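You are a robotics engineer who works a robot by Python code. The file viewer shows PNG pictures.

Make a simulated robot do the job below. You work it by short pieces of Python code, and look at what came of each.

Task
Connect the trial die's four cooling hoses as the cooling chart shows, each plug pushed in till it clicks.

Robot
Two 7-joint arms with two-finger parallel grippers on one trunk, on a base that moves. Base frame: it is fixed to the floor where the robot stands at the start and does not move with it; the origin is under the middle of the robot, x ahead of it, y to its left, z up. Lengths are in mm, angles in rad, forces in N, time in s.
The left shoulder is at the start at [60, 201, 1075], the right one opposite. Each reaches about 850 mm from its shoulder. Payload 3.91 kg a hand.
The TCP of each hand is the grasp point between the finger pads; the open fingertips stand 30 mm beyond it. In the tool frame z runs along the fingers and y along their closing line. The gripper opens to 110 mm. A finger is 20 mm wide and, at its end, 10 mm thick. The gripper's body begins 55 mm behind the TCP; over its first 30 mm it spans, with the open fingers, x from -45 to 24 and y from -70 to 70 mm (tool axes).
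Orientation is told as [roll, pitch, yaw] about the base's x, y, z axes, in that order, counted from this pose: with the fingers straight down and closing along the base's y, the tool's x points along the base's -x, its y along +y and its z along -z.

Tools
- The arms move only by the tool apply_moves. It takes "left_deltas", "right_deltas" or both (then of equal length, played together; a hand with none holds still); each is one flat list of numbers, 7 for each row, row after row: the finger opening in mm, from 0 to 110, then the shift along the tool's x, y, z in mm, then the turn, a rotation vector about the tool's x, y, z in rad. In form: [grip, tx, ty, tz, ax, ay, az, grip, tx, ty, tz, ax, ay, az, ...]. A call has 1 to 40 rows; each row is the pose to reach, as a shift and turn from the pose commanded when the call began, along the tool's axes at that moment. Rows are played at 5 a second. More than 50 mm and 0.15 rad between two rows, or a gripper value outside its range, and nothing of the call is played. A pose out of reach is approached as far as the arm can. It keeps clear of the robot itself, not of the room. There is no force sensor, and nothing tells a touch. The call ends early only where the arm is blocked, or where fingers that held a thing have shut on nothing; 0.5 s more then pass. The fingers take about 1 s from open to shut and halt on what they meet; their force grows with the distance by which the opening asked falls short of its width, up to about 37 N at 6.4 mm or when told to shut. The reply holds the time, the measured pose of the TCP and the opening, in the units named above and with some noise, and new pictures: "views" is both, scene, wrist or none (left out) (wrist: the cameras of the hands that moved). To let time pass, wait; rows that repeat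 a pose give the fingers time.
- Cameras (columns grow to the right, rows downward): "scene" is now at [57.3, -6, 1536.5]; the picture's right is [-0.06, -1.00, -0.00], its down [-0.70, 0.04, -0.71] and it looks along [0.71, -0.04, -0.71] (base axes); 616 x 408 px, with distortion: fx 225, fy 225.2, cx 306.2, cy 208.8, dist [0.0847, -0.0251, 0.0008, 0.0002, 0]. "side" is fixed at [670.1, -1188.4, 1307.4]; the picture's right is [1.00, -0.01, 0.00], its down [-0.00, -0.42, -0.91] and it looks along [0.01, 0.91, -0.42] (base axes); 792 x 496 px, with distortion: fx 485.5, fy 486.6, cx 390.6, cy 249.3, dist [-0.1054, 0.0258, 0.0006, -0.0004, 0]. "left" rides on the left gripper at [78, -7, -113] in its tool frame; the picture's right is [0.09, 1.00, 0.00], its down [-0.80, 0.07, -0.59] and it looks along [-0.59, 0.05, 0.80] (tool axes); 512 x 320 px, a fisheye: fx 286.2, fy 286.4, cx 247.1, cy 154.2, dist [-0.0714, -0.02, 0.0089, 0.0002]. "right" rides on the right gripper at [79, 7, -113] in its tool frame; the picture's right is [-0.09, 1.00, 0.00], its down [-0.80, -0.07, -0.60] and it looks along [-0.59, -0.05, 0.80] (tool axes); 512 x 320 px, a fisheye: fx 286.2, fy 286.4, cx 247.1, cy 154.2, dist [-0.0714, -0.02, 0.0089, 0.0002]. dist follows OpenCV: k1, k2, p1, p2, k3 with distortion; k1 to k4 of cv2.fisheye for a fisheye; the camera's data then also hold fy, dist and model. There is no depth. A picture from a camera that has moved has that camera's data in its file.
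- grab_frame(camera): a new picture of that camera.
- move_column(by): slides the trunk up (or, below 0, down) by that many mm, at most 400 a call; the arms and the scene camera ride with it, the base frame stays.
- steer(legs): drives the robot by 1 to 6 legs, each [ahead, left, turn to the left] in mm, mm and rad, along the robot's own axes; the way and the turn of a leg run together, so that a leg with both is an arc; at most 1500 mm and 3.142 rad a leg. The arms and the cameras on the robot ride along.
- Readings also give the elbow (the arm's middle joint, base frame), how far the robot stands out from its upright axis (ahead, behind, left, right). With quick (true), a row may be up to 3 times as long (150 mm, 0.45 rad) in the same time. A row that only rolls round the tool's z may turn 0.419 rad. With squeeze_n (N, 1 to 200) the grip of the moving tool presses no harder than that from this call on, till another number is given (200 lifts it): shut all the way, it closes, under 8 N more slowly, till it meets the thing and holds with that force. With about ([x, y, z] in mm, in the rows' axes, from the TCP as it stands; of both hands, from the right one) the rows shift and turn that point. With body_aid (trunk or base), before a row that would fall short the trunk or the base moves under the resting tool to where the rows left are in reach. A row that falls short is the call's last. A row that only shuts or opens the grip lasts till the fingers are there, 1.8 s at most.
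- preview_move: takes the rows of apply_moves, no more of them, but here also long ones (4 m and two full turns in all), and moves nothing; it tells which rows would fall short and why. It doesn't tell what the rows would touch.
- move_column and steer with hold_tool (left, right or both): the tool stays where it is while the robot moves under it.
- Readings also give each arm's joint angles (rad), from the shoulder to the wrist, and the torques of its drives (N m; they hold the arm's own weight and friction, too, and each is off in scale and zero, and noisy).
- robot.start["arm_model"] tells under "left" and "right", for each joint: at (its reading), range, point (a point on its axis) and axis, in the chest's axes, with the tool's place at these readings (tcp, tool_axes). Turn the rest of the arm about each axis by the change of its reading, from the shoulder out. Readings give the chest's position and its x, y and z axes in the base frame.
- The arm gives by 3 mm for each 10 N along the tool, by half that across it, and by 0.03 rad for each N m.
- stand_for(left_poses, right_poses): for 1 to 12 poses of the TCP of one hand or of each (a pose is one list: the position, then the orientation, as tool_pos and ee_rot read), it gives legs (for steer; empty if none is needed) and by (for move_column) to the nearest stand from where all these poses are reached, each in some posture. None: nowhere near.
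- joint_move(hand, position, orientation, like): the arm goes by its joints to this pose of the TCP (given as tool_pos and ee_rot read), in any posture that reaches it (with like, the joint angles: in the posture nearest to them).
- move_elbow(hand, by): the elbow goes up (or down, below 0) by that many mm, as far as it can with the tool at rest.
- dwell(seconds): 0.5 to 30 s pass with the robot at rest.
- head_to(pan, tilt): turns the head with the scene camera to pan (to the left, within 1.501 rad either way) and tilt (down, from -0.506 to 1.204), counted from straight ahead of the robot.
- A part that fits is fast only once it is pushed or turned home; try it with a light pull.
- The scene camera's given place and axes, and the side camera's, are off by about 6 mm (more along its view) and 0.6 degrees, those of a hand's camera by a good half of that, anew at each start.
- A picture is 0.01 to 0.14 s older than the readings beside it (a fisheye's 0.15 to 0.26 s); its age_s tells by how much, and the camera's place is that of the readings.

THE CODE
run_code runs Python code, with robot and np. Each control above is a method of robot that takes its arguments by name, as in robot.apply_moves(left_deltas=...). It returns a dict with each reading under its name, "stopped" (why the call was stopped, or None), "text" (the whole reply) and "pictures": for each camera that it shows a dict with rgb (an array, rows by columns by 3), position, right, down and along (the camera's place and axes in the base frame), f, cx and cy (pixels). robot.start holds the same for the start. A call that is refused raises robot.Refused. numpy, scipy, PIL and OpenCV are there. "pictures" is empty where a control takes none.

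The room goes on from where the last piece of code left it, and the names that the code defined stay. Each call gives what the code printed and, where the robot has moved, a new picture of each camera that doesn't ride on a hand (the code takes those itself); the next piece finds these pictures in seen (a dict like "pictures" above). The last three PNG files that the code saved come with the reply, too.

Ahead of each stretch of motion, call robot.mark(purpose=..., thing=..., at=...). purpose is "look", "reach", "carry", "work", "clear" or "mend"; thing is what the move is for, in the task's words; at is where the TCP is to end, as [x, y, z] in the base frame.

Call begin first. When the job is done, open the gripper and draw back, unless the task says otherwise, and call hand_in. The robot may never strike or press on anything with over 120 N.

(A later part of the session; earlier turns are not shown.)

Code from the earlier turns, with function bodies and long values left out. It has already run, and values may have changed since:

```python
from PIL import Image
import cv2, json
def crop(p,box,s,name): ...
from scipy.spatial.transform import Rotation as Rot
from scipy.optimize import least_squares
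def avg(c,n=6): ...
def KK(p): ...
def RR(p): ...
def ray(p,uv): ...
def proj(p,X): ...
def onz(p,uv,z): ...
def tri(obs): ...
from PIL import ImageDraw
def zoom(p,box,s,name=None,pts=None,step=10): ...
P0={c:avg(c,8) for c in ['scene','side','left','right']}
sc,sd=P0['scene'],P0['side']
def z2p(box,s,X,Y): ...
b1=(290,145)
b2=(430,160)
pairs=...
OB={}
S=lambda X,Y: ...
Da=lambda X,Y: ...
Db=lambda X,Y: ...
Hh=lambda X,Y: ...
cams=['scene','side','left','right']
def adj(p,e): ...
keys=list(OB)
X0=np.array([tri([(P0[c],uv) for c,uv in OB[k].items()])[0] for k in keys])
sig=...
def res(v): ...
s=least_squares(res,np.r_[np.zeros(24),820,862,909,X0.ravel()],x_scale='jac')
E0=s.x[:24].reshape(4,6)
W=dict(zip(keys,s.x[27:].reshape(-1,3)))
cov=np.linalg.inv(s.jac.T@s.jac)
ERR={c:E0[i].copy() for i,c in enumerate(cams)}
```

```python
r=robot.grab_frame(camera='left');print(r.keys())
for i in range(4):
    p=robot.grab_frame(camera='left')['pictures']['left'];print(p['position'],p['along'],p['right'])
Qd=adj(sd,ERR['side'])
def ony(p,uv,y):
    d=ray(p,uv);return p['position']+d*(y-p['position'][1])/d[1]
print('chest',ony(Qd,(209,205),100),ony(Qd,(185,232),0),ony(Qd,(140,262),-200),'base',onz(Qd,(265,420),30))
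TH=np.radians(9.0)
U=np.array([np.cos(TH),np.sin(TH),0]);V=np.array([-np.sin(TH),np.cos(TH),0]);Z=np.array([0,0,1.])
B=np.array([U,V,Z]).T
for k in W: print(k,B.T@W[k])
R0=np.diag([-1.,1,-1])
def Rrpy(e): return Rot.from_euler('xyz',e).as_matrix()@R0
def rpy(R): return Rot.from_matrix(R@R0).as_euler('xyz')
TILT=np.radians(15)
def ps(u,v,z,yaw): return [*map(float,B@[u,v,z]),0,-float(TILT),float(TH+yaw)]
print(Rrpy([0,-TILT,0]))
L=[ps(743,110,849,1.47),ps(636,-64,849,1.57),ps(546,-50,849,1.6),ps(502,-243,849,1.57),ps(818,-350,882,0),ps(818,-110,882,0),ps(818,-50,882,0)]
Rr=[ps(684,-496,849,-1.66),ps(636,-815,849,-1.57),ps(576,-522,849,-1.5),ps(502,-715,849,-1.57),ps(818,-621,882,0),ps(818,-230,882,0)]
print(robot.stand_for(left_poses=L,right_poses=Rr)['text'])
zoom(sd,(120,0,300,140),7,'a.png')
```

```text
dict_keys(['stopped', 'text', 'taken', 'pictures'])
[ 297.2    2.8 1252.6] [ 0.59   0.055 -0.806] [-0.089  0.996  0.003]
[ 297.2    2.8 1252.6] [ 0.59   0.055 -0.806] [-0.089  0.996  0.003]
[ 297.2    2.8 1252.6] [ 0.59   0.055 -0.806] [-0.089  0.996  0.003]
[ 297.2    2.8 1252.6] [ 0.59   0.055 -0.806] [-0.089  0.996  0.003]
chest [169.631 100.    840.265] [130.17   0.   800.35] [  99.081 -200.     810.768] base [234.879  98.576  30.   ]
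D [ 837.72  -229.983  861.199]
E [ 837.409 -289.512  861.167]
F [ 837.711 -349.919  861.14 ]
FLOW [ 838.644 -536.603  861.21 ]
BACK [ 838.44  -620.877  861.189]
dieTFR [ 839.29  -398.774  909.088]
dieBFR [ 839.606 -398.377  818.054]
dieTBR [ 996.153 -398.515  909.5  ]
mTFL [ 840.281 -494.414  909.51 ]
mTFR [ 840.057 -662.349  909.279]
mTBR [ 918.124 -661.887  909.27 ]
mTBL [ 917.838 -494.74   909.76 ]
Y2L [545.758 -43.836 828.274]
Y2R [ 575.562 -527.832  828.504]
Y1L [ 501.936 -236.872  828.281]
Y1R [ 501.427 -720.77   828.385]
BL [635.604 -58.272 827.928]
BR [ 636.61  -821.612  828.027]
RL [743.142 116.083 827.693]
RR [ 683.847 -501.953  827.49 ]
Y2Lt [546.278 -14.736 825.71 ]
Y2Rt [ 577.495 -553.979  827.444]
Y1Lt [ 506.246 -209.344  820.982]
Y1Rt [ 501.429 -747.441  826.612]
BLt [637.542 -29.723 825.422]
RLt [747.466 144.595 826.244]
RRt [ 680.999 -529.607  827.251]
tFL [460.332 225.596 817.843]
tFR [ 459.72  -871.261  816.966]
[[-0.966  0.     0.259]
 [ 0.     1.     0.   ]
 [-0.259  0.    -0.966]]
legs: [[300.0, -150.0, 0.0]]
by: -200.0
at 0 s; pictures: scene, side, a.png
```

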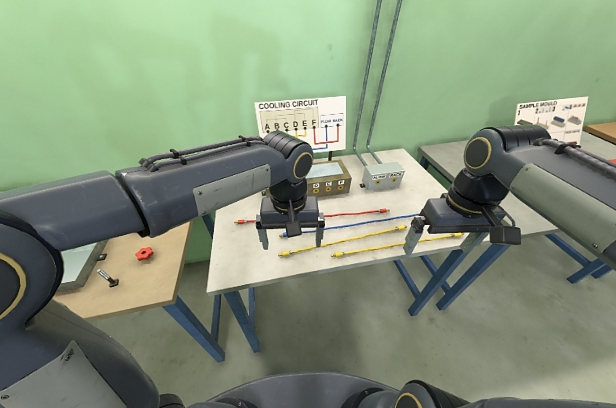

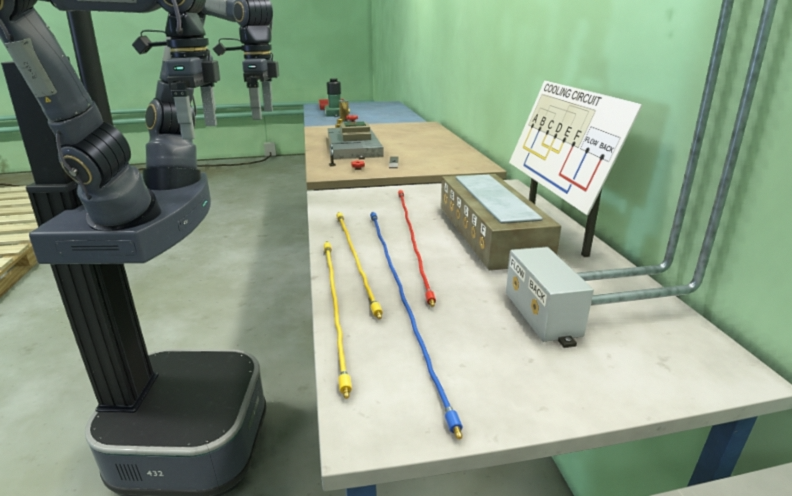

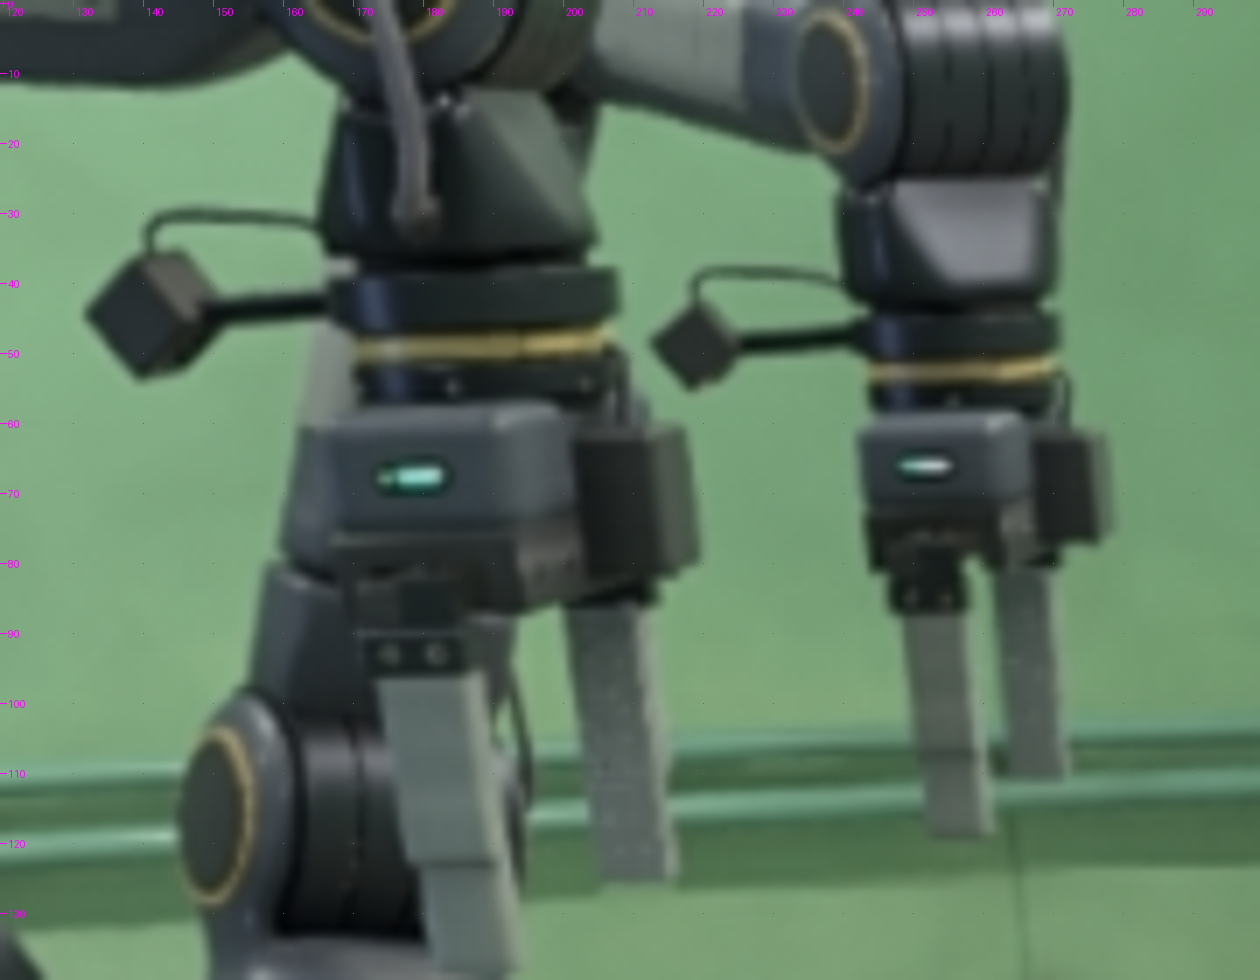

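```python
AM=robot.start['arm_model']
def fk(h,q,pts=False):
    m=AM[h];R=np.eye(3);t=np.zeros(3);PP=[];AX=[]
    for i in range(7):
        p=np.array(m['point'][i]);a=np.array(m['axis'][i]);a/=np.linalg.norm(a)
        PP.append(R@p+t);AX.append(R@a)
        Ri=Rot.from_rotvec(a*(q[i]-m['at'][i])).as_matrix()
        t=t+R@(p-Ri@p);R=R@Ri
    o=(R@np.array(m['tcp'])+t,R@np.array(m['tool_axes']).T)
    return o+(np.array(PP),np.array(AX)) if pts else o
def ik(h,p,R,q0):
    rg=np.array(AM[h]['range'])
    def f(q):
        a,b=fk(h,q);return np.r_[a-p,300*Rot.from_matrix(b.T@R).as_rotvec(),1.0*(q-q0)]
    s=least_squares(f,np.clip(q0,rg[:,0]+.03,rg[:,1]-.03),bounds=(rg[:,0]+.02,rg[:,1]-.02));return s.x,np.linalg.norm(s.fun[:6])
for ub,vb in [(190,-305)]:
  for h,LL in [('left',L),('right',Rr)]:
    for p in LL:
        pc=B.T@np.array(p[:3])-[ub,vb,1075];Rc=B.T@Rrpy(p[3:])
        q,e=ik(h,pc,Rc,np.array(AM[h]['at']));print(h,B.T@np.array(p[:3]),q,round(e,2),fk(h,q,True)[2][3])
```

```text
left [743. 110. 849.] [ 0.014  0.957 -0.533  1.313 -0.216  0.736  1.317] 0.0 [334.887 272.568 181.956]
left [636. -64. 849.] [-0.568  0.948 -0.757  1.863 -0.039  0.525  1.656] 0.01 [290.005 131.102 236.284]
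left [546. -50. 849.] [-0.685  0.89  -0.88   2.185  0.096  0.32   1.535] 0.01 [261.912 119.06  257.27 ]
left [ 502. -243.  849.] [-1.185  1.06  -0.691  2.116  0.247  0.527  2.   ] 0.01 [169.257   2.321 249.48 ]
left [ 818. -350.  882.] [-0.474  1.242 -0.107  0.989 -0.43   0.862  0.672] 0.01 [343.229 102.431 153.154]
left [ 818. -110.  882.] [-0.063  0.946 -0.081  1.307 -0.457  0.676  0.306] 0.01 [332.192 253.783 192.062]
left [818. -50. 882.] [ 0.061  0.912 -0.055  1.294 -0.436  0.681  0.172] 0.01 [325.319 288.459 189.237]
right [ 684. -496.  849.] [-0.491  0.995 -0.555  1.634 -0.215  0.72   1.973] 0.02 [ 308.578 -138.262  219.378]
right [ 636. -815.  849.] [ 0.256  0.758 -0.482  1.548 -0.341  0.578  1.266] 0.01 [ 283.279 -340.054  211.253]
right [ 576. -522.  849.] [-0.752  0.951 -0.847  2.09   0.131  0.387  1.516] 0.02 [259.44  -91.564 249.54 ]
right [ 502. -715.  849.] [-0.215  0.693 -0.952  2.189  0.14   0.171  0.922] 0.02 [ 269.497 -246.441  260.722]
right [ 818. -621.  882.] [ 0.274  0.9    0.125  1.242 -0.566  0.74   0.114] 0.01 [ 313.462 -340.084  173.572]
right [ 818. -230.  882.] [-0.444  1.296  0.055  0.901 -0.602  0.944  0.77 ] 0.01 [ 352.402 -101.001  134.898]
at 0 s; pictures: none, as the robot has not moved
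```

```python
tgt=B@[185,-305,0];leg=Rot.from_euler('z',-TH/2).apply(tgt)
robot.mark(purpose='reach',thing='red hose',at=[float(x) for x in B@[185+378,-305+11,1140]])
last=robot.steer(legs=[[float(leg[0]),float(leg[1]),float(TH)]])
print(last['text'])
P1={c:avg(c,6) for c in cams}
Image.fromarray(np.vstack([P1['left']['rgb'],P1['right']['rgb']])).resize((1024,1280),Image.BICUBIC).save('a.png')
```

```text
t: 2.4
left_tool_pos: [599.6, -202.7, 1140.4]
left_ee_rot: [-0.001, 0.002, 0.159]
left_finger_gap: 110.2
left_joint angles: [-0.716, 0.393, -0.007, 1.585, -0.264, 1.403, 0.784]
left_joint torques: [-3.31, -8.17, 1.7, -5.79, 0.02, 0.14, 0.11]
left_elbow: [350.2, -23.9, 1399.3]
right_tool_pos: [604.7, -513.3, 1163.4]
right_ee_rot: [0.0, 0.001, 0.16]
right_finger_gap: 110.2
right_joint angles: [0.29, -0.122, 0.297, 1.777, -0.314, 1.489, 0.033]
right_joint torques: [-1.03, -4.72, 1.81, -6.2, -0.11, -0.08, -0.09]
right_elbow: [298.1, -572.7, 1395.2]
trunk travel left (down, up): [-519.0, 71.0]
robot x, y, heading: [229.2, -273.3, 0.16]
stands out: [429.0, 287.0, 299.0, 365.0]
chest position: [231.0, -273.6, 1075.2]
chest axes: [[0.9873, 0.1586, -0.0007], [-0.1586, 0.9873, 0.0], [0.0006, 0.0001, 1.0]]
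head pan, tilt: [-0.059, 0.782]
at 2 s; pictures: scene, side, a.png
```

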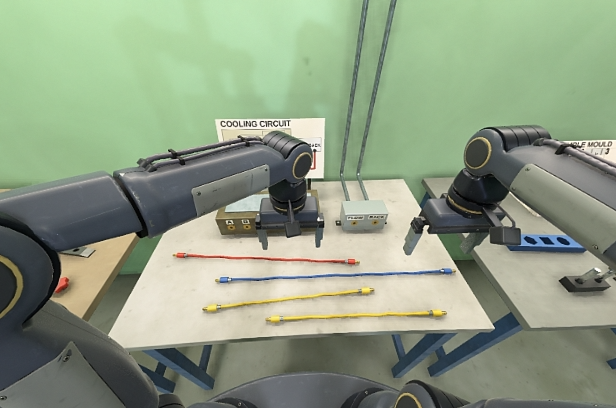

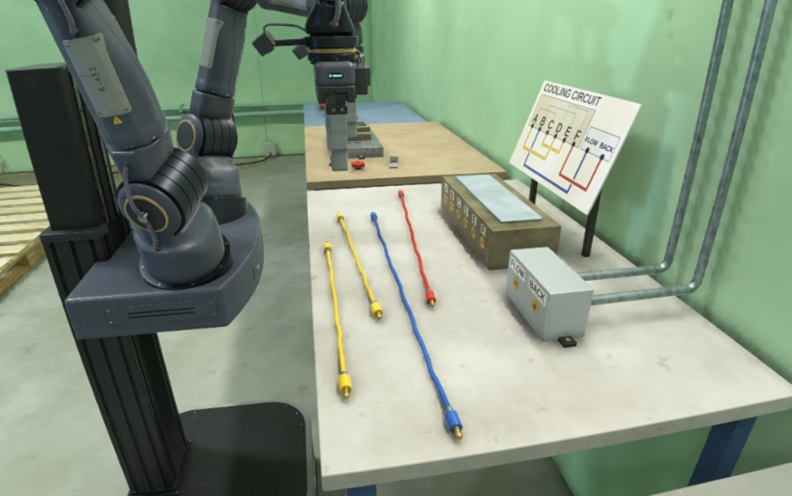

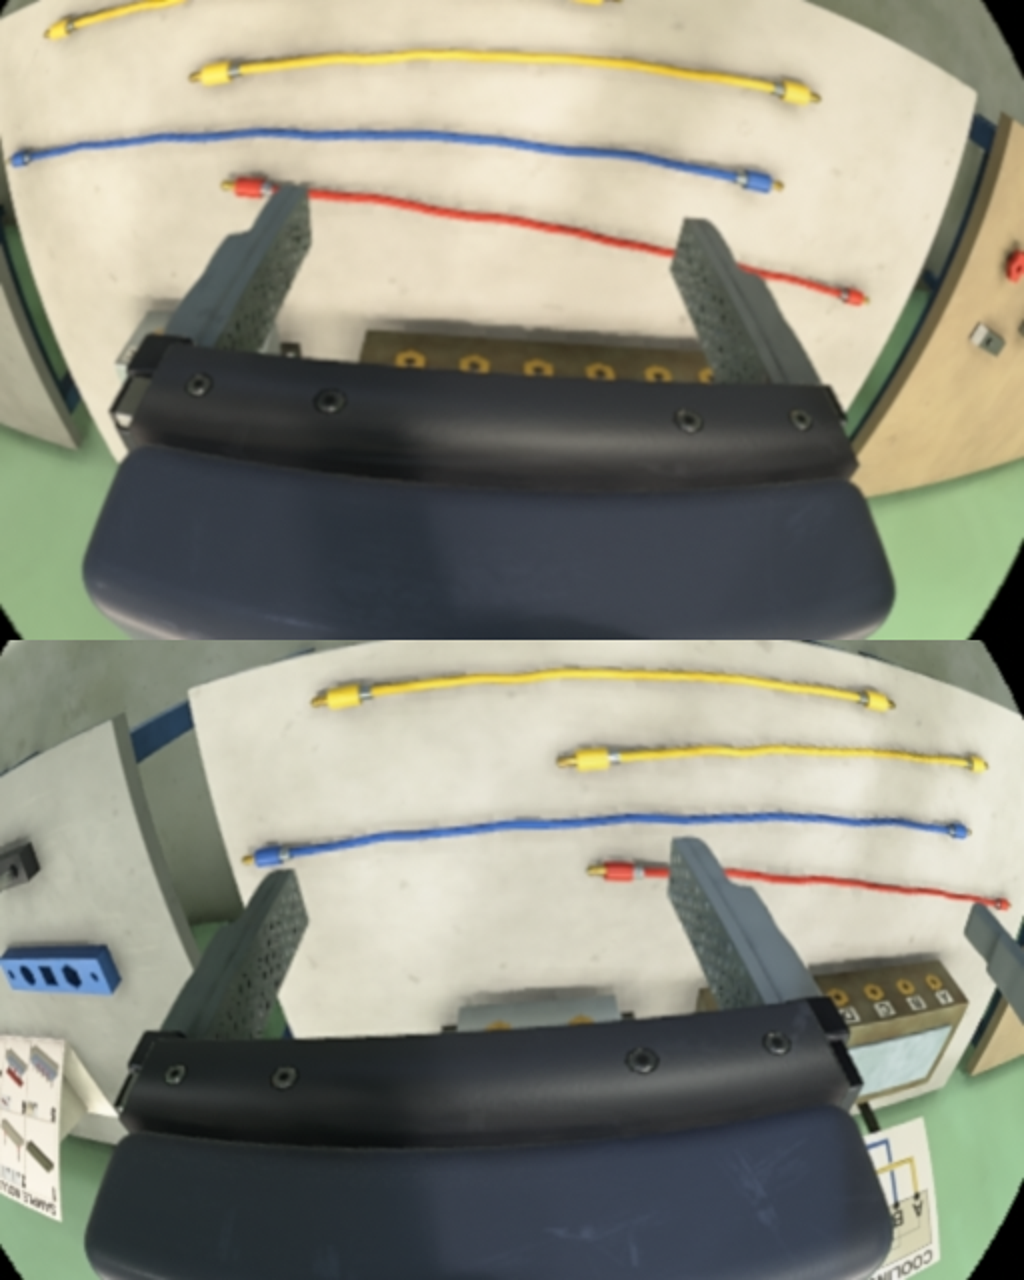

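```python
for k,n in zip('ABC',[3,2,1]): W[k]=W['D']+60*n*V
def sheet(items,name,half=14,s=7,cols=7):
    # items: (label,pic,uv) ; patch centred exactly on uv
    w=2*half*s;rows=-(-len(items)//cols);out=Image.new('RGB',(w*cols,w*rows))
    for i,(lab,p,uv) in enumerate(items):
        M=np.array([[1/s,0,uv[0]-half],[0,1/s,uv[1]-half]])
        im=Image.fromarray(cv2.warpAffine(p['rgb'],M,(w,w),flags=cv2.INTER_CUBIC|cv2.WARP_INVERSE_MAP));d=ImageDraw.Draw(im)
        c=half*s;d.line([c-4,c,c+4,c],fill=(0,255,255));d.line([c,c-4,c,c+4],fill=(0,255,255));d.text((2,2),lab,fill=(255,0,255));d.rectangle([0,0,w,w],outline=(0,0,0))
        out.paste(im,(i%cols*w,i//cols*w))
    out.save(name)
vis={'left':['Y1R','Y2L','Y2R','BL','BR','RL','RR','F','E','D','C','tFL'],'right':['Y1L','Y1R','Y2L','Y2R','BL','BR','RR','A','B','C','D','tFR'],'scene':['Y1L','Y1R','Y2L','Y2R','BL','BR','RL','RR','A','B','FLOW','BACK','tFL','tFR']}
items=[(c+' '+k,P1[c],proj(adj(P1[c],ERR[c]),W[k])) for c in vis for k in vis[c]]
sheet(items,'a.png',half=12.5,s=8)
```

```text
Traceback (most recent call last):
  File "code9", line 13, in <module>
    sheet(items,'a.png',half=12.5,s=8)
    ~~~~~^^^^^^^^^^^^^^^^^^^^^^^^^^^^^
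  File "code9", line 4, in sheet
    w=2*half*s;rows=-(-len(items)//cols);out=Image.new('RGB',(w*cols,w*rows))
                                             ~~~~~~~~~^^^^^^^^^^^^^^^^^^^^^^^
TypeError: 'float' object cannot be interpreted as an integer
at 2 s; pictures: none, as the robot has not moved
```

```python
sheet(items,'a.png',half=14,s=7)
```

```text
at 2 s; pictures: a.png
```

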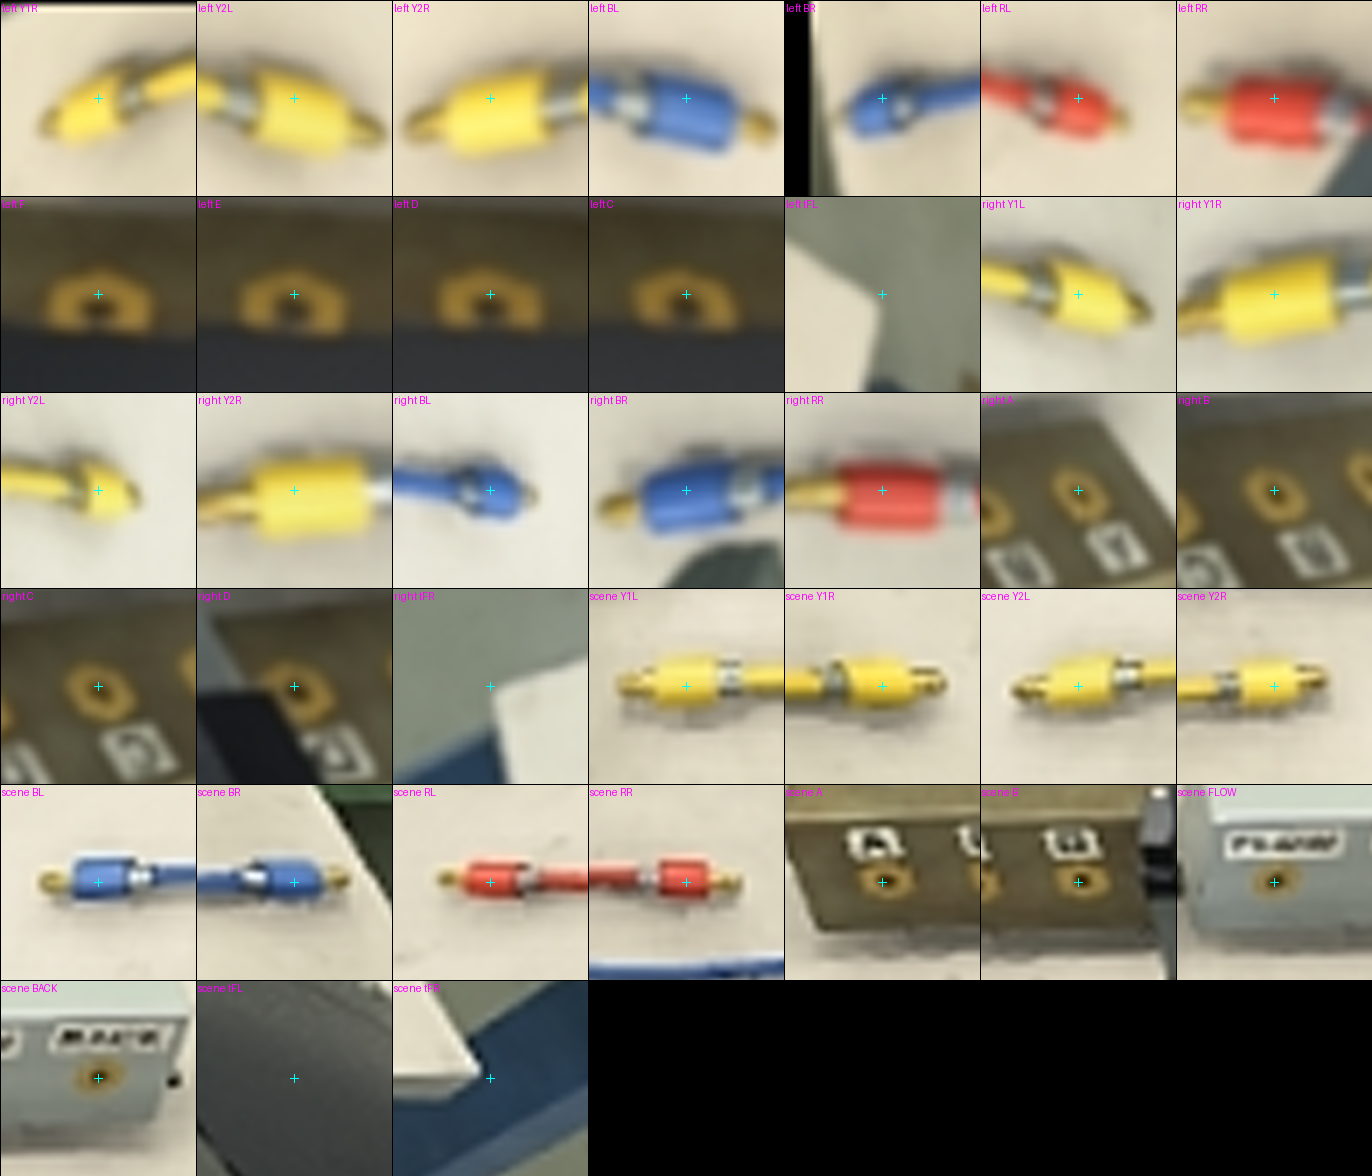

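```python
for h in ['left','right']:
    for rd,p in [(robot.start,P0[h]),(last,P1[h])]:
        R=Rrpy(rd[h+'_ee_rot']);print(h,R.T@(p['position']-np.array(rd[h+'_tool_pos'])),Rot.from_matrix(R.T@RR(p)).as_rotvec().round(4).tolist(),rd[h+'_ee_rot'])
    print(robot.grab_frame(camera=h)['pictures'][h]['position'],P1[h]['position'])
print(last['pictures']['scene']['position'],P1['scene']['position'],seen['scene']['position'])
print(robot.preview_move(left_deltas=[110,0,0,10,0,0,0]))
CT={'left':np.array([78,-7,-113.]),'right':np.array([79,7,-113.])}
CR={h:Rot.from_matrix([Rrpy(rd[h+'_ee_rot']).T@RR(p) for rd,p in [(robot.start,P0[h]),(last,P1[h])]]).mean().as_matrix() for h in CT}
def toolcam(h,p,e=None):
    q=dict(p);q['position']=CT[h];q['right'],q['down'],q['along']=CR[h].T
    return q if e is None else adj(q,e)
ims=[]
for h in CT:
    pts=[[x,y,z] for x in(-10,10) for y in(-65,-55,55,65) for z in(30,)]+[[x,y,z] for x in(-10,10) for y in(-55,55) for z in(20,10,0,-10,-20)]
    uv=proj(toolcam(h,P1[h]),pts)
    ims.append(np.hstack([zoom(P1[h],(85,85,175,195),7,pts=uv),zoom(P1[h],(325,85,415,195),7,pts=uv)]))
Image.fromarray(ims[0]).save('a.png');Image.fromarray(ims[1]).save('b.png')
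```

```text
left [  81.021   -8.519 -112.619] [-0.5145, -0.4671, 1.4292] [0.0, 0.001, 0.001]
left [  79.793   -6.192 -113.235] [-0.5161, -0.4714, 1.4277] [-0.001, 0.002, 0.159]
[ 522.  -221.3 1253.8] [ 522.  -221.3 1253.8]
right [  76.706    6.401 -112.311] [-0.4793, -0.5277, 1.5979] [0.002, 0.001, 0.001]
right [  78.719    7.519 -112.821] [-0.4818, -0.5249, 1.5972] [0.0, 0.001, 0.16]
[ 525.9 -518.4 1276.3] [ 525.9 -518.4 1276.3]
[ 286.7 -269.9 1536.5] [ 286.7 -269.9 1536.5] [ 286.7 -269.9 1536.5]
{'stopped': None, 'text': 'every row is in reach', 'every row is in reach': '', 'pictures': {}}
at 2 s; pictures: scene, side, a.png, b.png
```

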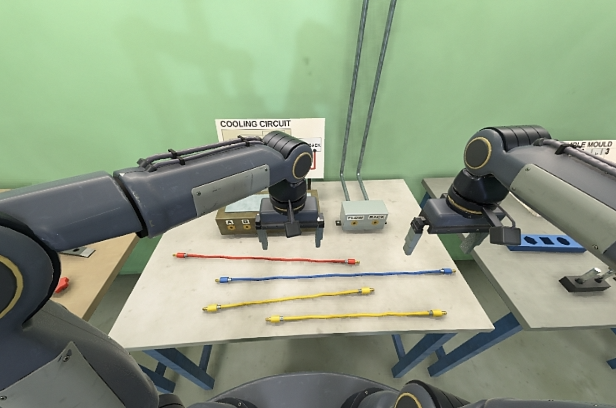

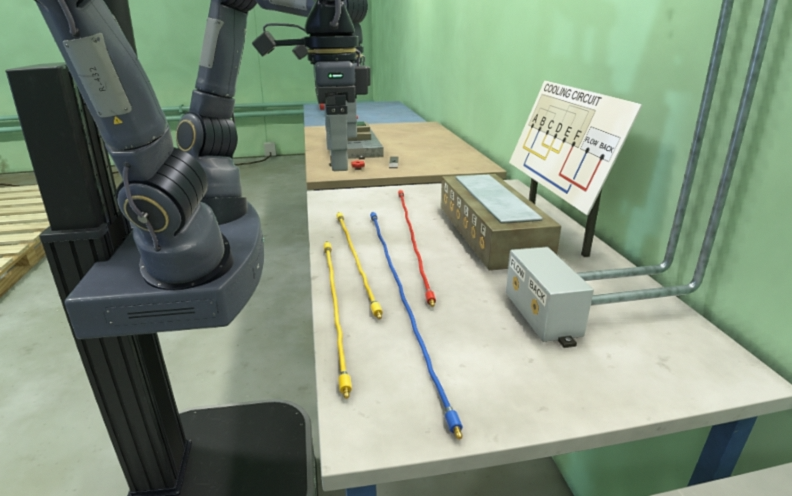

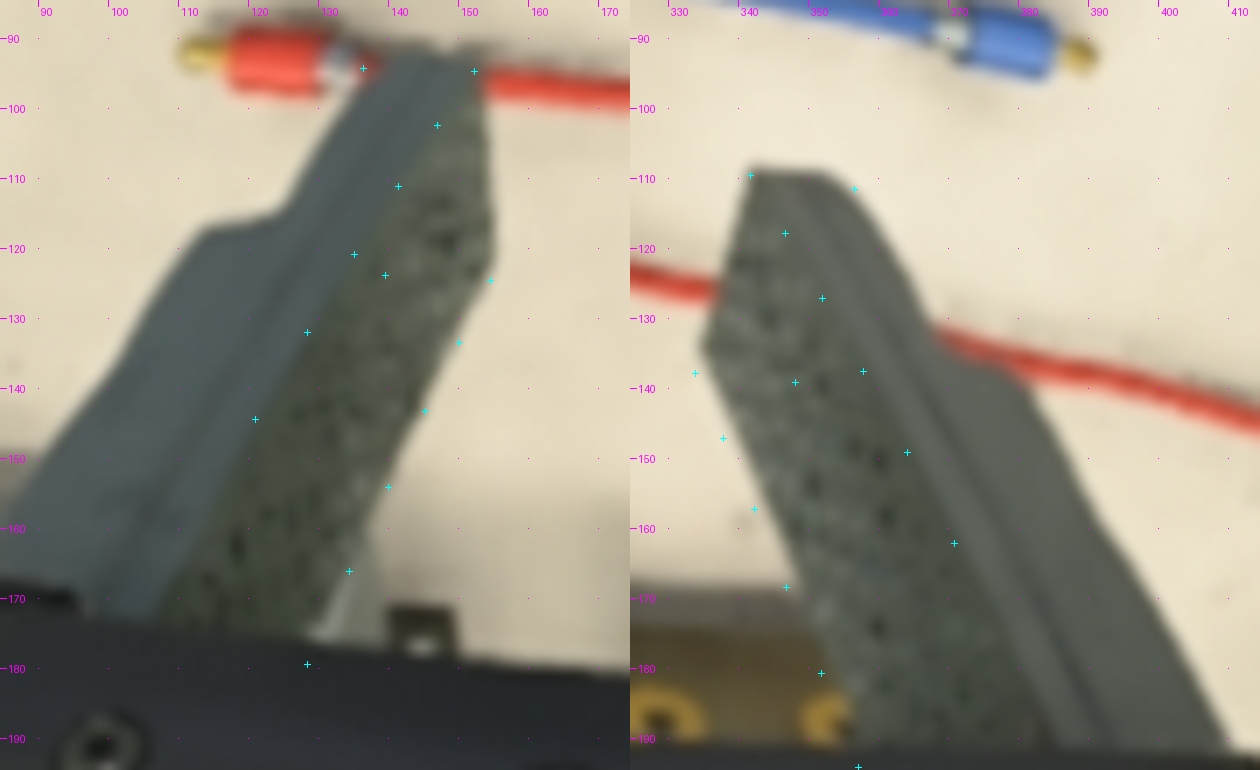

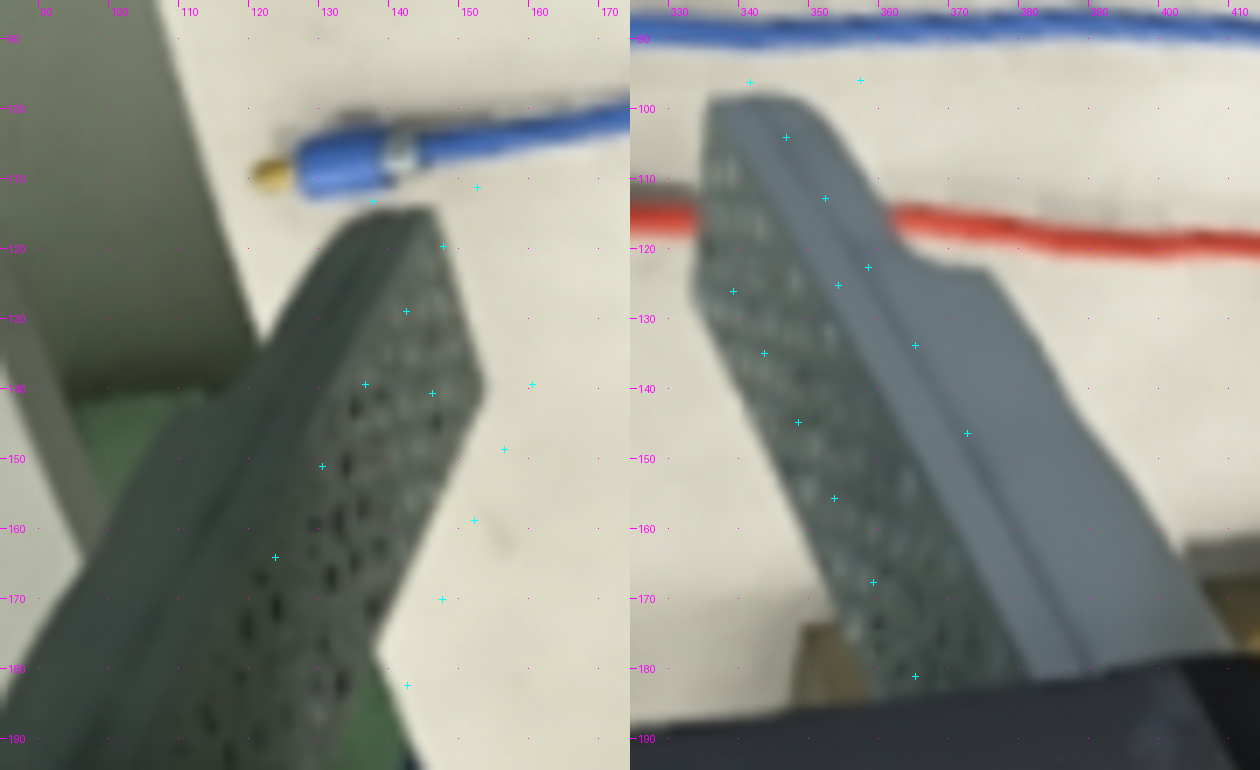

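```python
cent=[(95,106),(302,112),(497,112),(691,112),(882,107),(1081,105),(1277,111),
(99,308),(295,308),(490,306),(684,304),(880,301),(1085,294),(1279,300),
(103,491),(311,496),(494,492),(690,497),(888,497),(1081,494),(1276,494),
(99,691),(297,690),(495,691),(686,680),(879,682),(1081,681),(1270,682),
(101,878),(291,879),(492,880),(684,880),(886,881),(1081,881),(1275,880),(98,1075),None,(480,1071)]
OBS=[(P0[c],c,k,np.array(uv),0.9 if k.endswith('t') else 0.4) for k in OB for c,uv in OB[k].items()]
def addsheet(items,cent,half=14,s=7,cols=7,sg=0.4):
    w=2*half*s
    for i,((lab,p,uv),c) in enumerate(zip(items,cent)):
        if c is None: continue
        cam,k=lab.split()[:2];o=(np.array(c)-[i%cols*w+w/2,i//cols*w+w/2])/s
        OBS.append((p,cam,k,uv+o,sg))
addsheet(items,cent)
FT={'left':[((1,-55),(153.3,91.5)),((-1,-55),(155.3,121)),((1,55),(341.7,108)),((-1,55),(334.3,134))],
'right':[((1,-55),(146.3,114)),((-1,-55),(154,140.5)),((1,55),(335.6,98)),((-1,55),(333,127))]}
PLUGS=['Y2L','Y2R','Y1L','Y1R','BL','BR','RL','RR'];SOCK=list('ABCDEF')+['FLOW','BACK']
sig['left']=sig['right']=[2.5,2.5,3.5,.005,.005,.005]
def bundle(show=None):
    global ZT
    keys=sorted({o[2] for o in OBS});ix={k:i for i,k in enumerate(keys)}
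    grp={}
    for o in OBS: grp.setdefault(id(o[0]),[]).append(o)
    G=list(grp.values());n=len(G)
    def res(v):
        E=v[:24].reshape(4,6);zt=v[24];N=v[28:28+6*n].reshape(n,6);X=v[28+6*n:].reshape(-1,3);r=[]
        for i,c in enumerate(cams): r+=list(E[i]/sig[c])
        r+=list((N/[.4,.4,.4,.001,.001,.001]).ravel())
        for g,nn in zip(G,N):
            q=adj(g[0][0],E[cams.index(g[0][1])]+nn)
            r+=list(((proj(q,X[[ix[o[2]] for o in g]])-np.array([o[3] for o in g]))/np.array([o[4] for o in g])[:,None]).ravel())
        for h in FT:
            q=toolcam(h,P0[h],E[cams.index(h)])
            r+=list(((proj(q,[[a[0]*v[27],a[1],30] for a,b in FT[h]])-np.array([b for a,b in FT[h]]))/.6).ravel())
        for k,x in zip(keys,X):
            if k in PLUGS: r.append((x[2]-zt-10)/.4)
            if k in['tFL','tFR','dieBFR']: r.append((x[2]-zt)/1)
            if k in SOCK: r.append((x[2]-v[25])/.1)
            if k[:4]=='dieT' or k[:2]=='mT': r.append((x[2]-v[26])/.7)
        a,f=X[ix['A']],X[ix['F']]
        for j,k in enumerate('BCDE'): r+=list((X[ix[k]]-(a+(f-a)*(j+1)/5))/.1)
        return np.array(r)
    s=least_squares(res,np.r_[np.array([ERR[c] for c in cams]).ravel(),818,861,909,9.5,np.zeros(6*n),np.array([W[k] for k in keys]).ravel()],x_scale='jac',loss='soft_l1',f_scale=2,max_nfev=15)
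    for i,c in enumerate(cams): ERR[c]=s.x[6*i:6*i+6].copy();print(c,ERR[c]*[1,1,1,57.3,57.3,57.3])
    W.update(zip(keys,s.x[28+6*n:].reshape(-1,3)));ZT=s.x[24]
    print('cost',s.cost,len(s.fun)-len(s.x),s.x[24:28],np.sqrt(np.diag(np.linalg.inv(s.jac.T@s.jac)))[24:27])
    for k in (show or keys): print(k,B.T@W[k])
bundle(PLUGS+SOCK)
```

```text
scene [-0.228  0.137  1.082  0.503 -0.221 -0.609]
side [ 2.958  0.851  8.224 -0.045 -0.034 -0.025]
left [-0.381  0.397 -0.276 -0.518  0.048 -0.237]
right [ 2.918 -0.67   0.049  0.115  0.39  -0.151]
cost 36.42975299548708 163 [819.924 864.03  912.      9.582] [1.119 1.364 1.441]
Y2L [546.768 -40.798 830.064]
Y2R [ 578.64  -522.552  830.123]
Y1L [ 503.645 -233.712  830.038]
Y1R [ 505.215 -716.432  830.103]
BL [636.73  -54.981 829.908]
BR [ 640.48  -816.289  829.848]
RL [743.099 119.959 829.834]
RR [ 686.431 -497.717  829.756]
A [837.907 -48.06  864.03 ]
B [ 838.188 -107.651  864.029]
C [ 838.473 -167.253  864.028]
D [ 838.75  -226.834  864.03 ]
E [ 839.029 -286.415  864.03 ]
F [ 839.313 -346.017  864.028]
FLOW [ 840.609 -532.22   864.032]
BACK [ 840.805 -616.119  864.03 ]
at 2 s; pictures: none, as the robot has not moved
```

```python
from scipy.interpolate import PchipInterpolator
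GZ=24.0
def hpose(s):
    # s=(u,v,z,yaw,pitch): grip point in bench axes, heading of the plug, extra nose-up pitch
    R=Rrpy([0,-TILT-(s[4] if len(s)>4 else 0),TH+s[3]]);return B@np.array(s[:3],float)-GZ*R[:,2],R
def toolof(h,p):
    R=RR(p)@CR[h].T;return p['position']-R@CT[h],R
def state(p,R):
    e=rpy(R);return np.r_[B.T@(p+GZ*R[:,2]),e[2]-TH,-e[1]-TILT,e[0]]
CMD={};ST={};GR={'left':110.,'right':110.}
for h in CT:
    p,R=toolof(h,P1[h]);ST[h]=state(p,R)[:5];ST[h][4]=-TILT;CMD[h]=hpose(ST[h]);print(h,state(p,R))
def path(h,wps,n,ts=None,grip=None,ease=True):
    pts=np.array([ST[h]]+[list(w)+[0]*(5-len(w)) for w in wps],float)
    if ts is None:
        d=np.linalg.norm(np.diff(pts,axis=0)*[1,1,1,250,250],axis=1)**.7+1e-6;ts=np.cumsum(d)/d.sum()
    f=PchipInterpolator(np.r_[0,ts],pts);t=np.arange(1,n+1)/n
    if ease: t=t-0.6*np.sin(2*np.pi*t)/(2*np.pi)
    g=np.full(n,GR[h]) if grip is None else (np.interp(t,*grip) if isinstance(grip,tuple) else GR[h]+(grip-GR[h])*np.minimum(1,t/.7))
    return [(float(a),b) for a,b in zip(g,f(t))]
def rows(h,pl):
    p0,R0_=CMD[h];o=[]
    for g,s in pl:
        p,R=hpose(s);o+=[g,*(R0_.T@(p-p0)),*Rot.from_matrix(R0_.T@R).as_rotvec()]
    return [float(x) for x in o]
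def maxstep(h,pl):
    ps_=[CMD[h]]+[hpose(s) for g,s in pl]
    return max(np.linalg.norm(a[0]-b[0]) for a,b in zip(ps_,ps_[1:])),max(Rot.from_matrix(a[1].T@b[1]).magnitude() for a,b in zip(ps_,ps_[1:]))
PIC={};MEAS={};LOG=[]
def snap(hs=('left','right'),n=4):
    for h in hs:
        PIC[h]=avg(h,n);MEAS[h]=state(*toolof(h,PIC[h]))
        print(h,'cmd',ST[h],'meas-cmd',MEAS[h]-np.r_[ST[h],0],'gap',last[h+'_finger_gap'],'\n   q',last[h+'_joint angles'],'tq',last[h+'_joint torques'])
def go(pl,**kw):
    global last
    a={h+'_deltas':rows(h,pl[h]) for h in pl}
    for h in pl:
        m=maxstep(h,pl[h]);assert m[0]<50 and m[1]<.15,(h,m)
    pv=robot.preview_move(**a)['text']
    assert pv.startswith('every row'),pv
    last=robot.apply_moves(**a,**kw)
    for h in pl: GR[h]=pl[h][-1][0];ST[h]=np.array(pl[h][-1][1],float);CMD[h]=hpose(ST[h])
    print('t',last['t'],'stopped',last['stopped'],'chest z',last['chest position'][2])
    if last['stopped']: print(last['text'])
    snap(list(pl));LOG.append((last,dict(PIC),dict(ST),dict(MEAS)))
def mark(purpose,thing,s): robot.mark(purpose=purpose,thing=thing,at=[round(float(x),1) for x in hpose(s)[0]])
def both(name='a.png',box=(147,40,347,200),s=3.8,pts={}):
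    Image.fromarray(np.hstack([zoom(PIC[h],box,s,step=20,pts=pts.get(h)) for h in CT])).save(name)
def wc(h): return adj(PIC[h],ERR[h])
gl=[743,118,830,1.50];gr=[686.5,-496,830,-1.60]
mark('reach','red hose plugs',gl)
go({'left':path('left',[[gl[0]-1,gl[1]-10,875,gl[3]]],19,grip=46),'right':path('right',[[gr[0],gr[1]+10,875,gr[3]]],19,grip=46)})
both(pts={'left':proj(wc('left'),W['RL']),'right':proj(wc('right'),W['RR'])})
```

```text
left [ 558.938 -293.329 1116.786    0.002   -0.262   -0.002]
right [ 517.219 -600.79  1139.212    0.004   -0.263    0.001]
t 7.4 stopped None chest z 1075.5
left cmd [742.  108.  875.    1.5   0. ] meas-cmd [-0.677 -1.142 -1.709  0.001 -0.001  0.004] gap 45.9 
   q [-0.035, 0.871, -0.529, 1.304, -0.243, 0.852, 1.356] tq [-5.71, -16.28, -0.55, -4.44, -0.27, 0.12, 0.03]
right cmd [ 686.5 -486.   875.    -1.6    0. ] meas-cmd [-0.962 -1.588 -0.232  0.001 -0.004 -0.006] gap 45.9 
   q [-0.113, 0.817, 0.098, 1.621, -0.805, 1.023, 2.337] tq [-5.22, -13.98, 2.71, -4.05, -0.14, 0.23, -0.04]
at 7 s; pictures: scene, side, a.png
```

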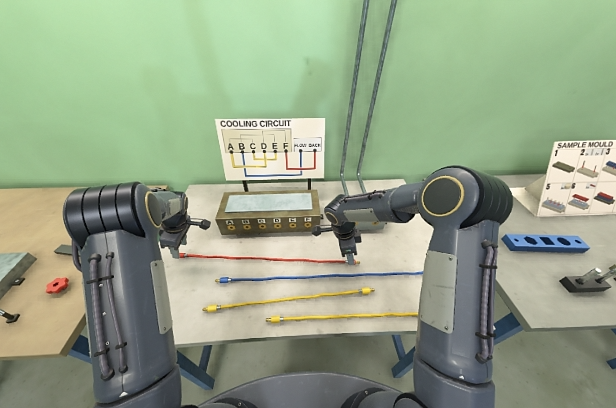

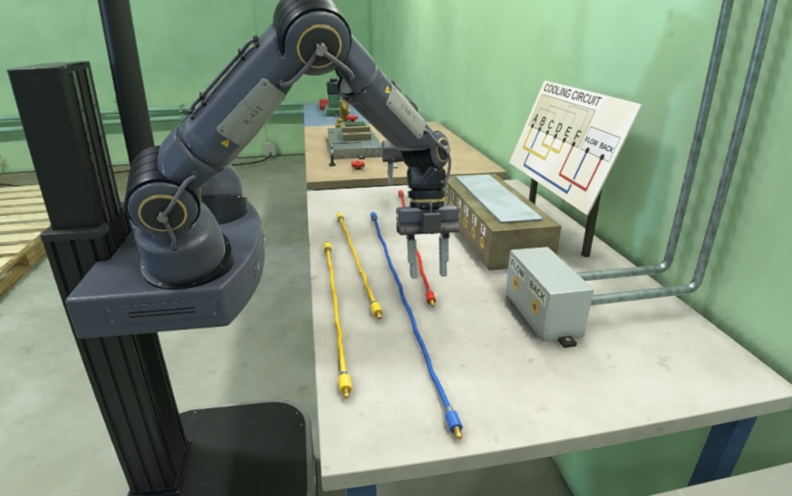

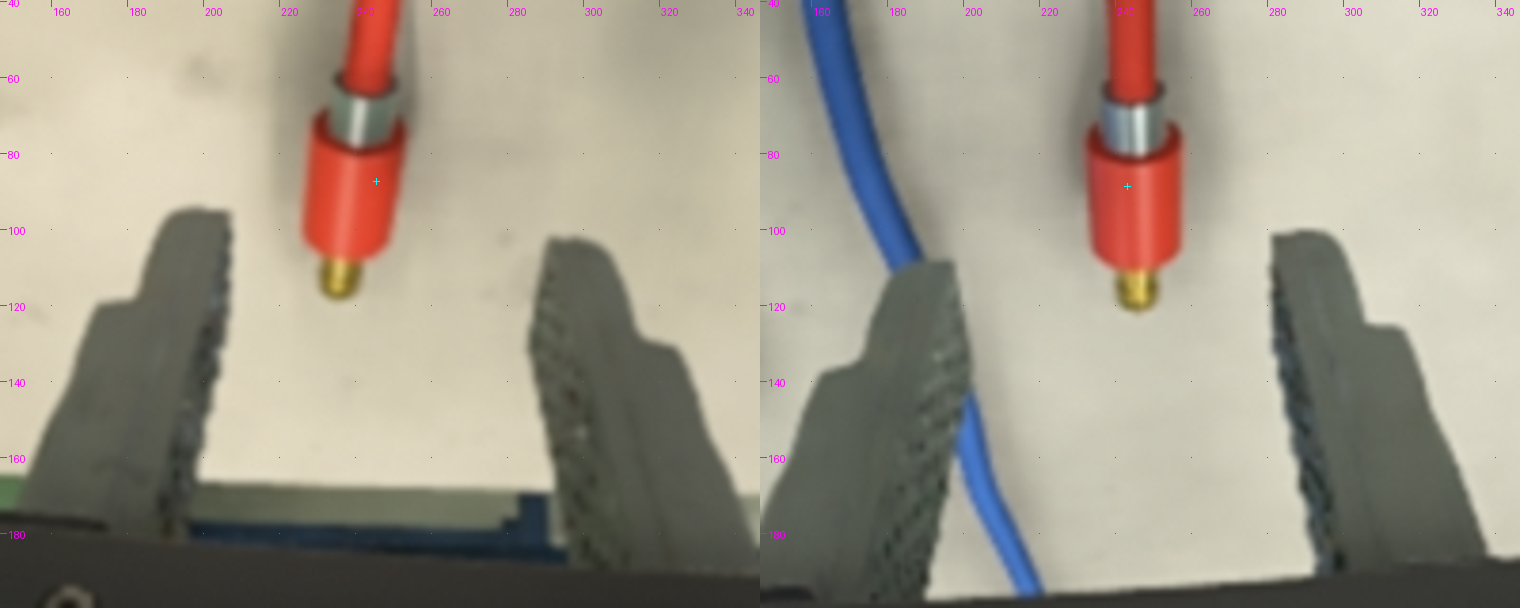

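```python
DIM=dict(r=9.5,L=28.,rn=4.5,Ln=16.,rf=6.,Lf=12.,rh=4.)
def axis_of(yaw,pitch): return B@np.array([np.cos(yaw)*np.cos(pitch),np.sin(yaw)*np.cos(pitch),np.sin(pitch)])
def cyl_t(o,D,a,s0,s1,r):
    oa=o@a;Da_=D@a;op=o-oa*a;Dp=D-Da_[:,None]*a
    A=(Dp**2).sum(1);b=Dp@op;c=op@op-r*r;di=b*b-A*c;ok=di>0;sq=np.sqrt(np.maximum(di,0))
    t0=(-b-sq)/A;t1=(-b+sq)/A;ta=(s0-oa)/Da_;tb=(s1-oa)/Da_
    lo=np.maximum(t0,np.minimum(ta,tb));hi=np.minimum(t1,np.maximum(ta,tb))
    return np.where(ok&(lo<hi),lo,np.inf)
def sph_t(o,D,r):
    b=D@o;di=b*b-(o@o-r*r);return np.where(di>0,-b-np.sqrt(np.maximum(di,0)),np.inf)
def outline(c,a,d=None):
    d=d or DIM;e1=np.cross(a,Z);e1/=np.linalg.norm(e1);e2=np.cross(e1,a);t=np.linspace(0,2*np.pi,60)[:,None]
    ring=lambda s,r:c+s*a+r*(np.cos(t)*e1+np.sin(t)*e2);h=d['L']/2
    return [np.vstack([ring(-h,d['r']),ring(h,d['r'])]),np.vstack([ring(-h,d['rf']),ring(-h-d['Lf'],d['rf'])]),
      np.vstack([ring(h,d['rn'])]+[ring(h+d['Ln']-d['rn']+d['rn']*np.sin(x),d['rn']*np.cos(x)) for x in np.linspace(0,1.57,8)])]
def ovl(p,parts,box,s):
    im=zoom(p,box,s);d=ImageDraw.Draw(im)
    for X in parts:
        uv=cv2.convexHull(proj(p,X).astype(np.float32)).reshape(-1,2);xy=[tuple(x) for x in (uv+.5-box[:2])*s];d.line(xy+xy[:1],fill=(0,255,255))
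    return np.array(im)
def boxof(p,X,m=6):
    uv=proj(p,X);lo=np.floor(uv.min(0)-m).astype(int);hi=np.ceil(uv.max(0)+m).astype(int);return (max(lo[0],0),max(lo[1],0),hi[0],hi[1])
def grid(p,box,ss):
    xs=box[0]-.5+(np.arange((box[2]-box[0])*ss)+.5)/ss;ys=box[1]-.5+(np.arange((box[3]-box[1])*ss)+.5)/ss
    return ray(p,np.stack(np.meshgrid(xs,ys),-1).reshape(-1,2)),(len(ys),len(xs))
def down(m,sh,ss,sg=.9): return cv2.GaussianBlur(m.reshape(sh[0]//ss,ss,sh[1]//ss,ss).mean((1,3)),(0,0),sg)
def plugres(p,c0,a0,ss=3):
    box=boxof(p,np.vstack(outline(c0,a0)),7);D,sh=grid(p,box,ss)
    I=p['rgb'][box[1]:box[3],box[0]:box[2]].astype(float);mx=I.max(2)+60
    F=np.stack([(I[...,0]-I[...,1])/mx,(I[...,1]-I[...,2])/mx],-1).reshape(-1,2)
    def f(c,a,d=None):
        d=d or DIM;o=p['position']-c;h=d['L']/2;e=h+d['Ln']-d['rn']
        T=np.stack([np.full(len(D),1e5),cyl_t(o,D,a,-h,h,d['r']),np.minimum(cyl_t(o,D,a,h,e,d['rn']),sph_t(o-e*a,D,d['rn'])),cyl_t(o,D,a,-h-d['Lf'],-h,d['rf']),cyl_t(o,D,a,-80,-h,d['rh'])])
        lab=T.argmin(0);A=np.stack([down((lab==i).astype(np.float32),sh,ss).ravel() for i in range(5)],1).astype(float)
        col=np.linalg.lstsq(A,F,rcond=None)[0];return (A@col-F).ravel()
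    return f
def gn(f,x,st,it=14):
    x=np.array(x,float);st=np.array(st,float);r=f(x)
    for i in range(it):
        J=np.stack([(f(x+st*e)-f(x-st*e))/2 for e in np.eye(len(x))],1);d=-np.linalg.lstsq(J,r,rcond=None)[0]
        best=min(((np.sum(f(x+k*d*st)**2),k) for k in(.5,1,2)))
        if best[0]>=r@r: break
        x=x+best[1]*d*st;r=f(x)
    return x,np.sqrt(np.mean(r**2))
P2={'scene':avg('scene',6),'left':PIC['left'],'right':PIC['right']}
ims=[]
for h,k,y in [('left','RL',1.5),('right','RR',-1.6)]:
    p=wc(h);u=B.T@W[k]+([3,0,0] if h=='left' else [1.5,0,0]);f=plugres(p,B@u,axis_of(y,0))
    dd=lambda x:dict(zip(DIM,x[3:]))
    x,e=gn(lambda x:f(B@[x[0],x[1],829.5],axis_of(x[2],0),dd(x)),[u[0],u[1],y,*DIM.values()],[.3,.3,.02]+[.3]*7)
    print(h,x,e);ims.append(ovl(p,outline(B@[x[0],x[1],829.5],axis_of(x[2],0),dd(x)),(210,50,275,130),10))
Image.fromarray(np.hstack(ims)).save('a.png')
items=[('scene '+k,P2['scene'],proj(adj(P2['scene'],ERR['scene']),W[k])) for k in 'ABCDEF']
for h in CT:
    for k in PLUGS+SOCK:
        uv=proj(wc(h),W[k])
        if 10<uv[0]<500 and 10<uv[1]<185: items.append((h+' '+k,PIC[h],uv))
sheet(items,'b.png')
both('c.png',(0,0,512,320),1.5)
```

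```text
left [747.503 120.533   1.471   8.507  24.715   3.799  17.059   5.718   9.638   4.032] 0.01915808843929987
right [ 687.699 -499.311   -1.666    8.556   24.744    3.856   17.217    5.835    9.586    4.006] 0.018812892779542394
at 7 s; pictures: a.png, b.png, c.png
```

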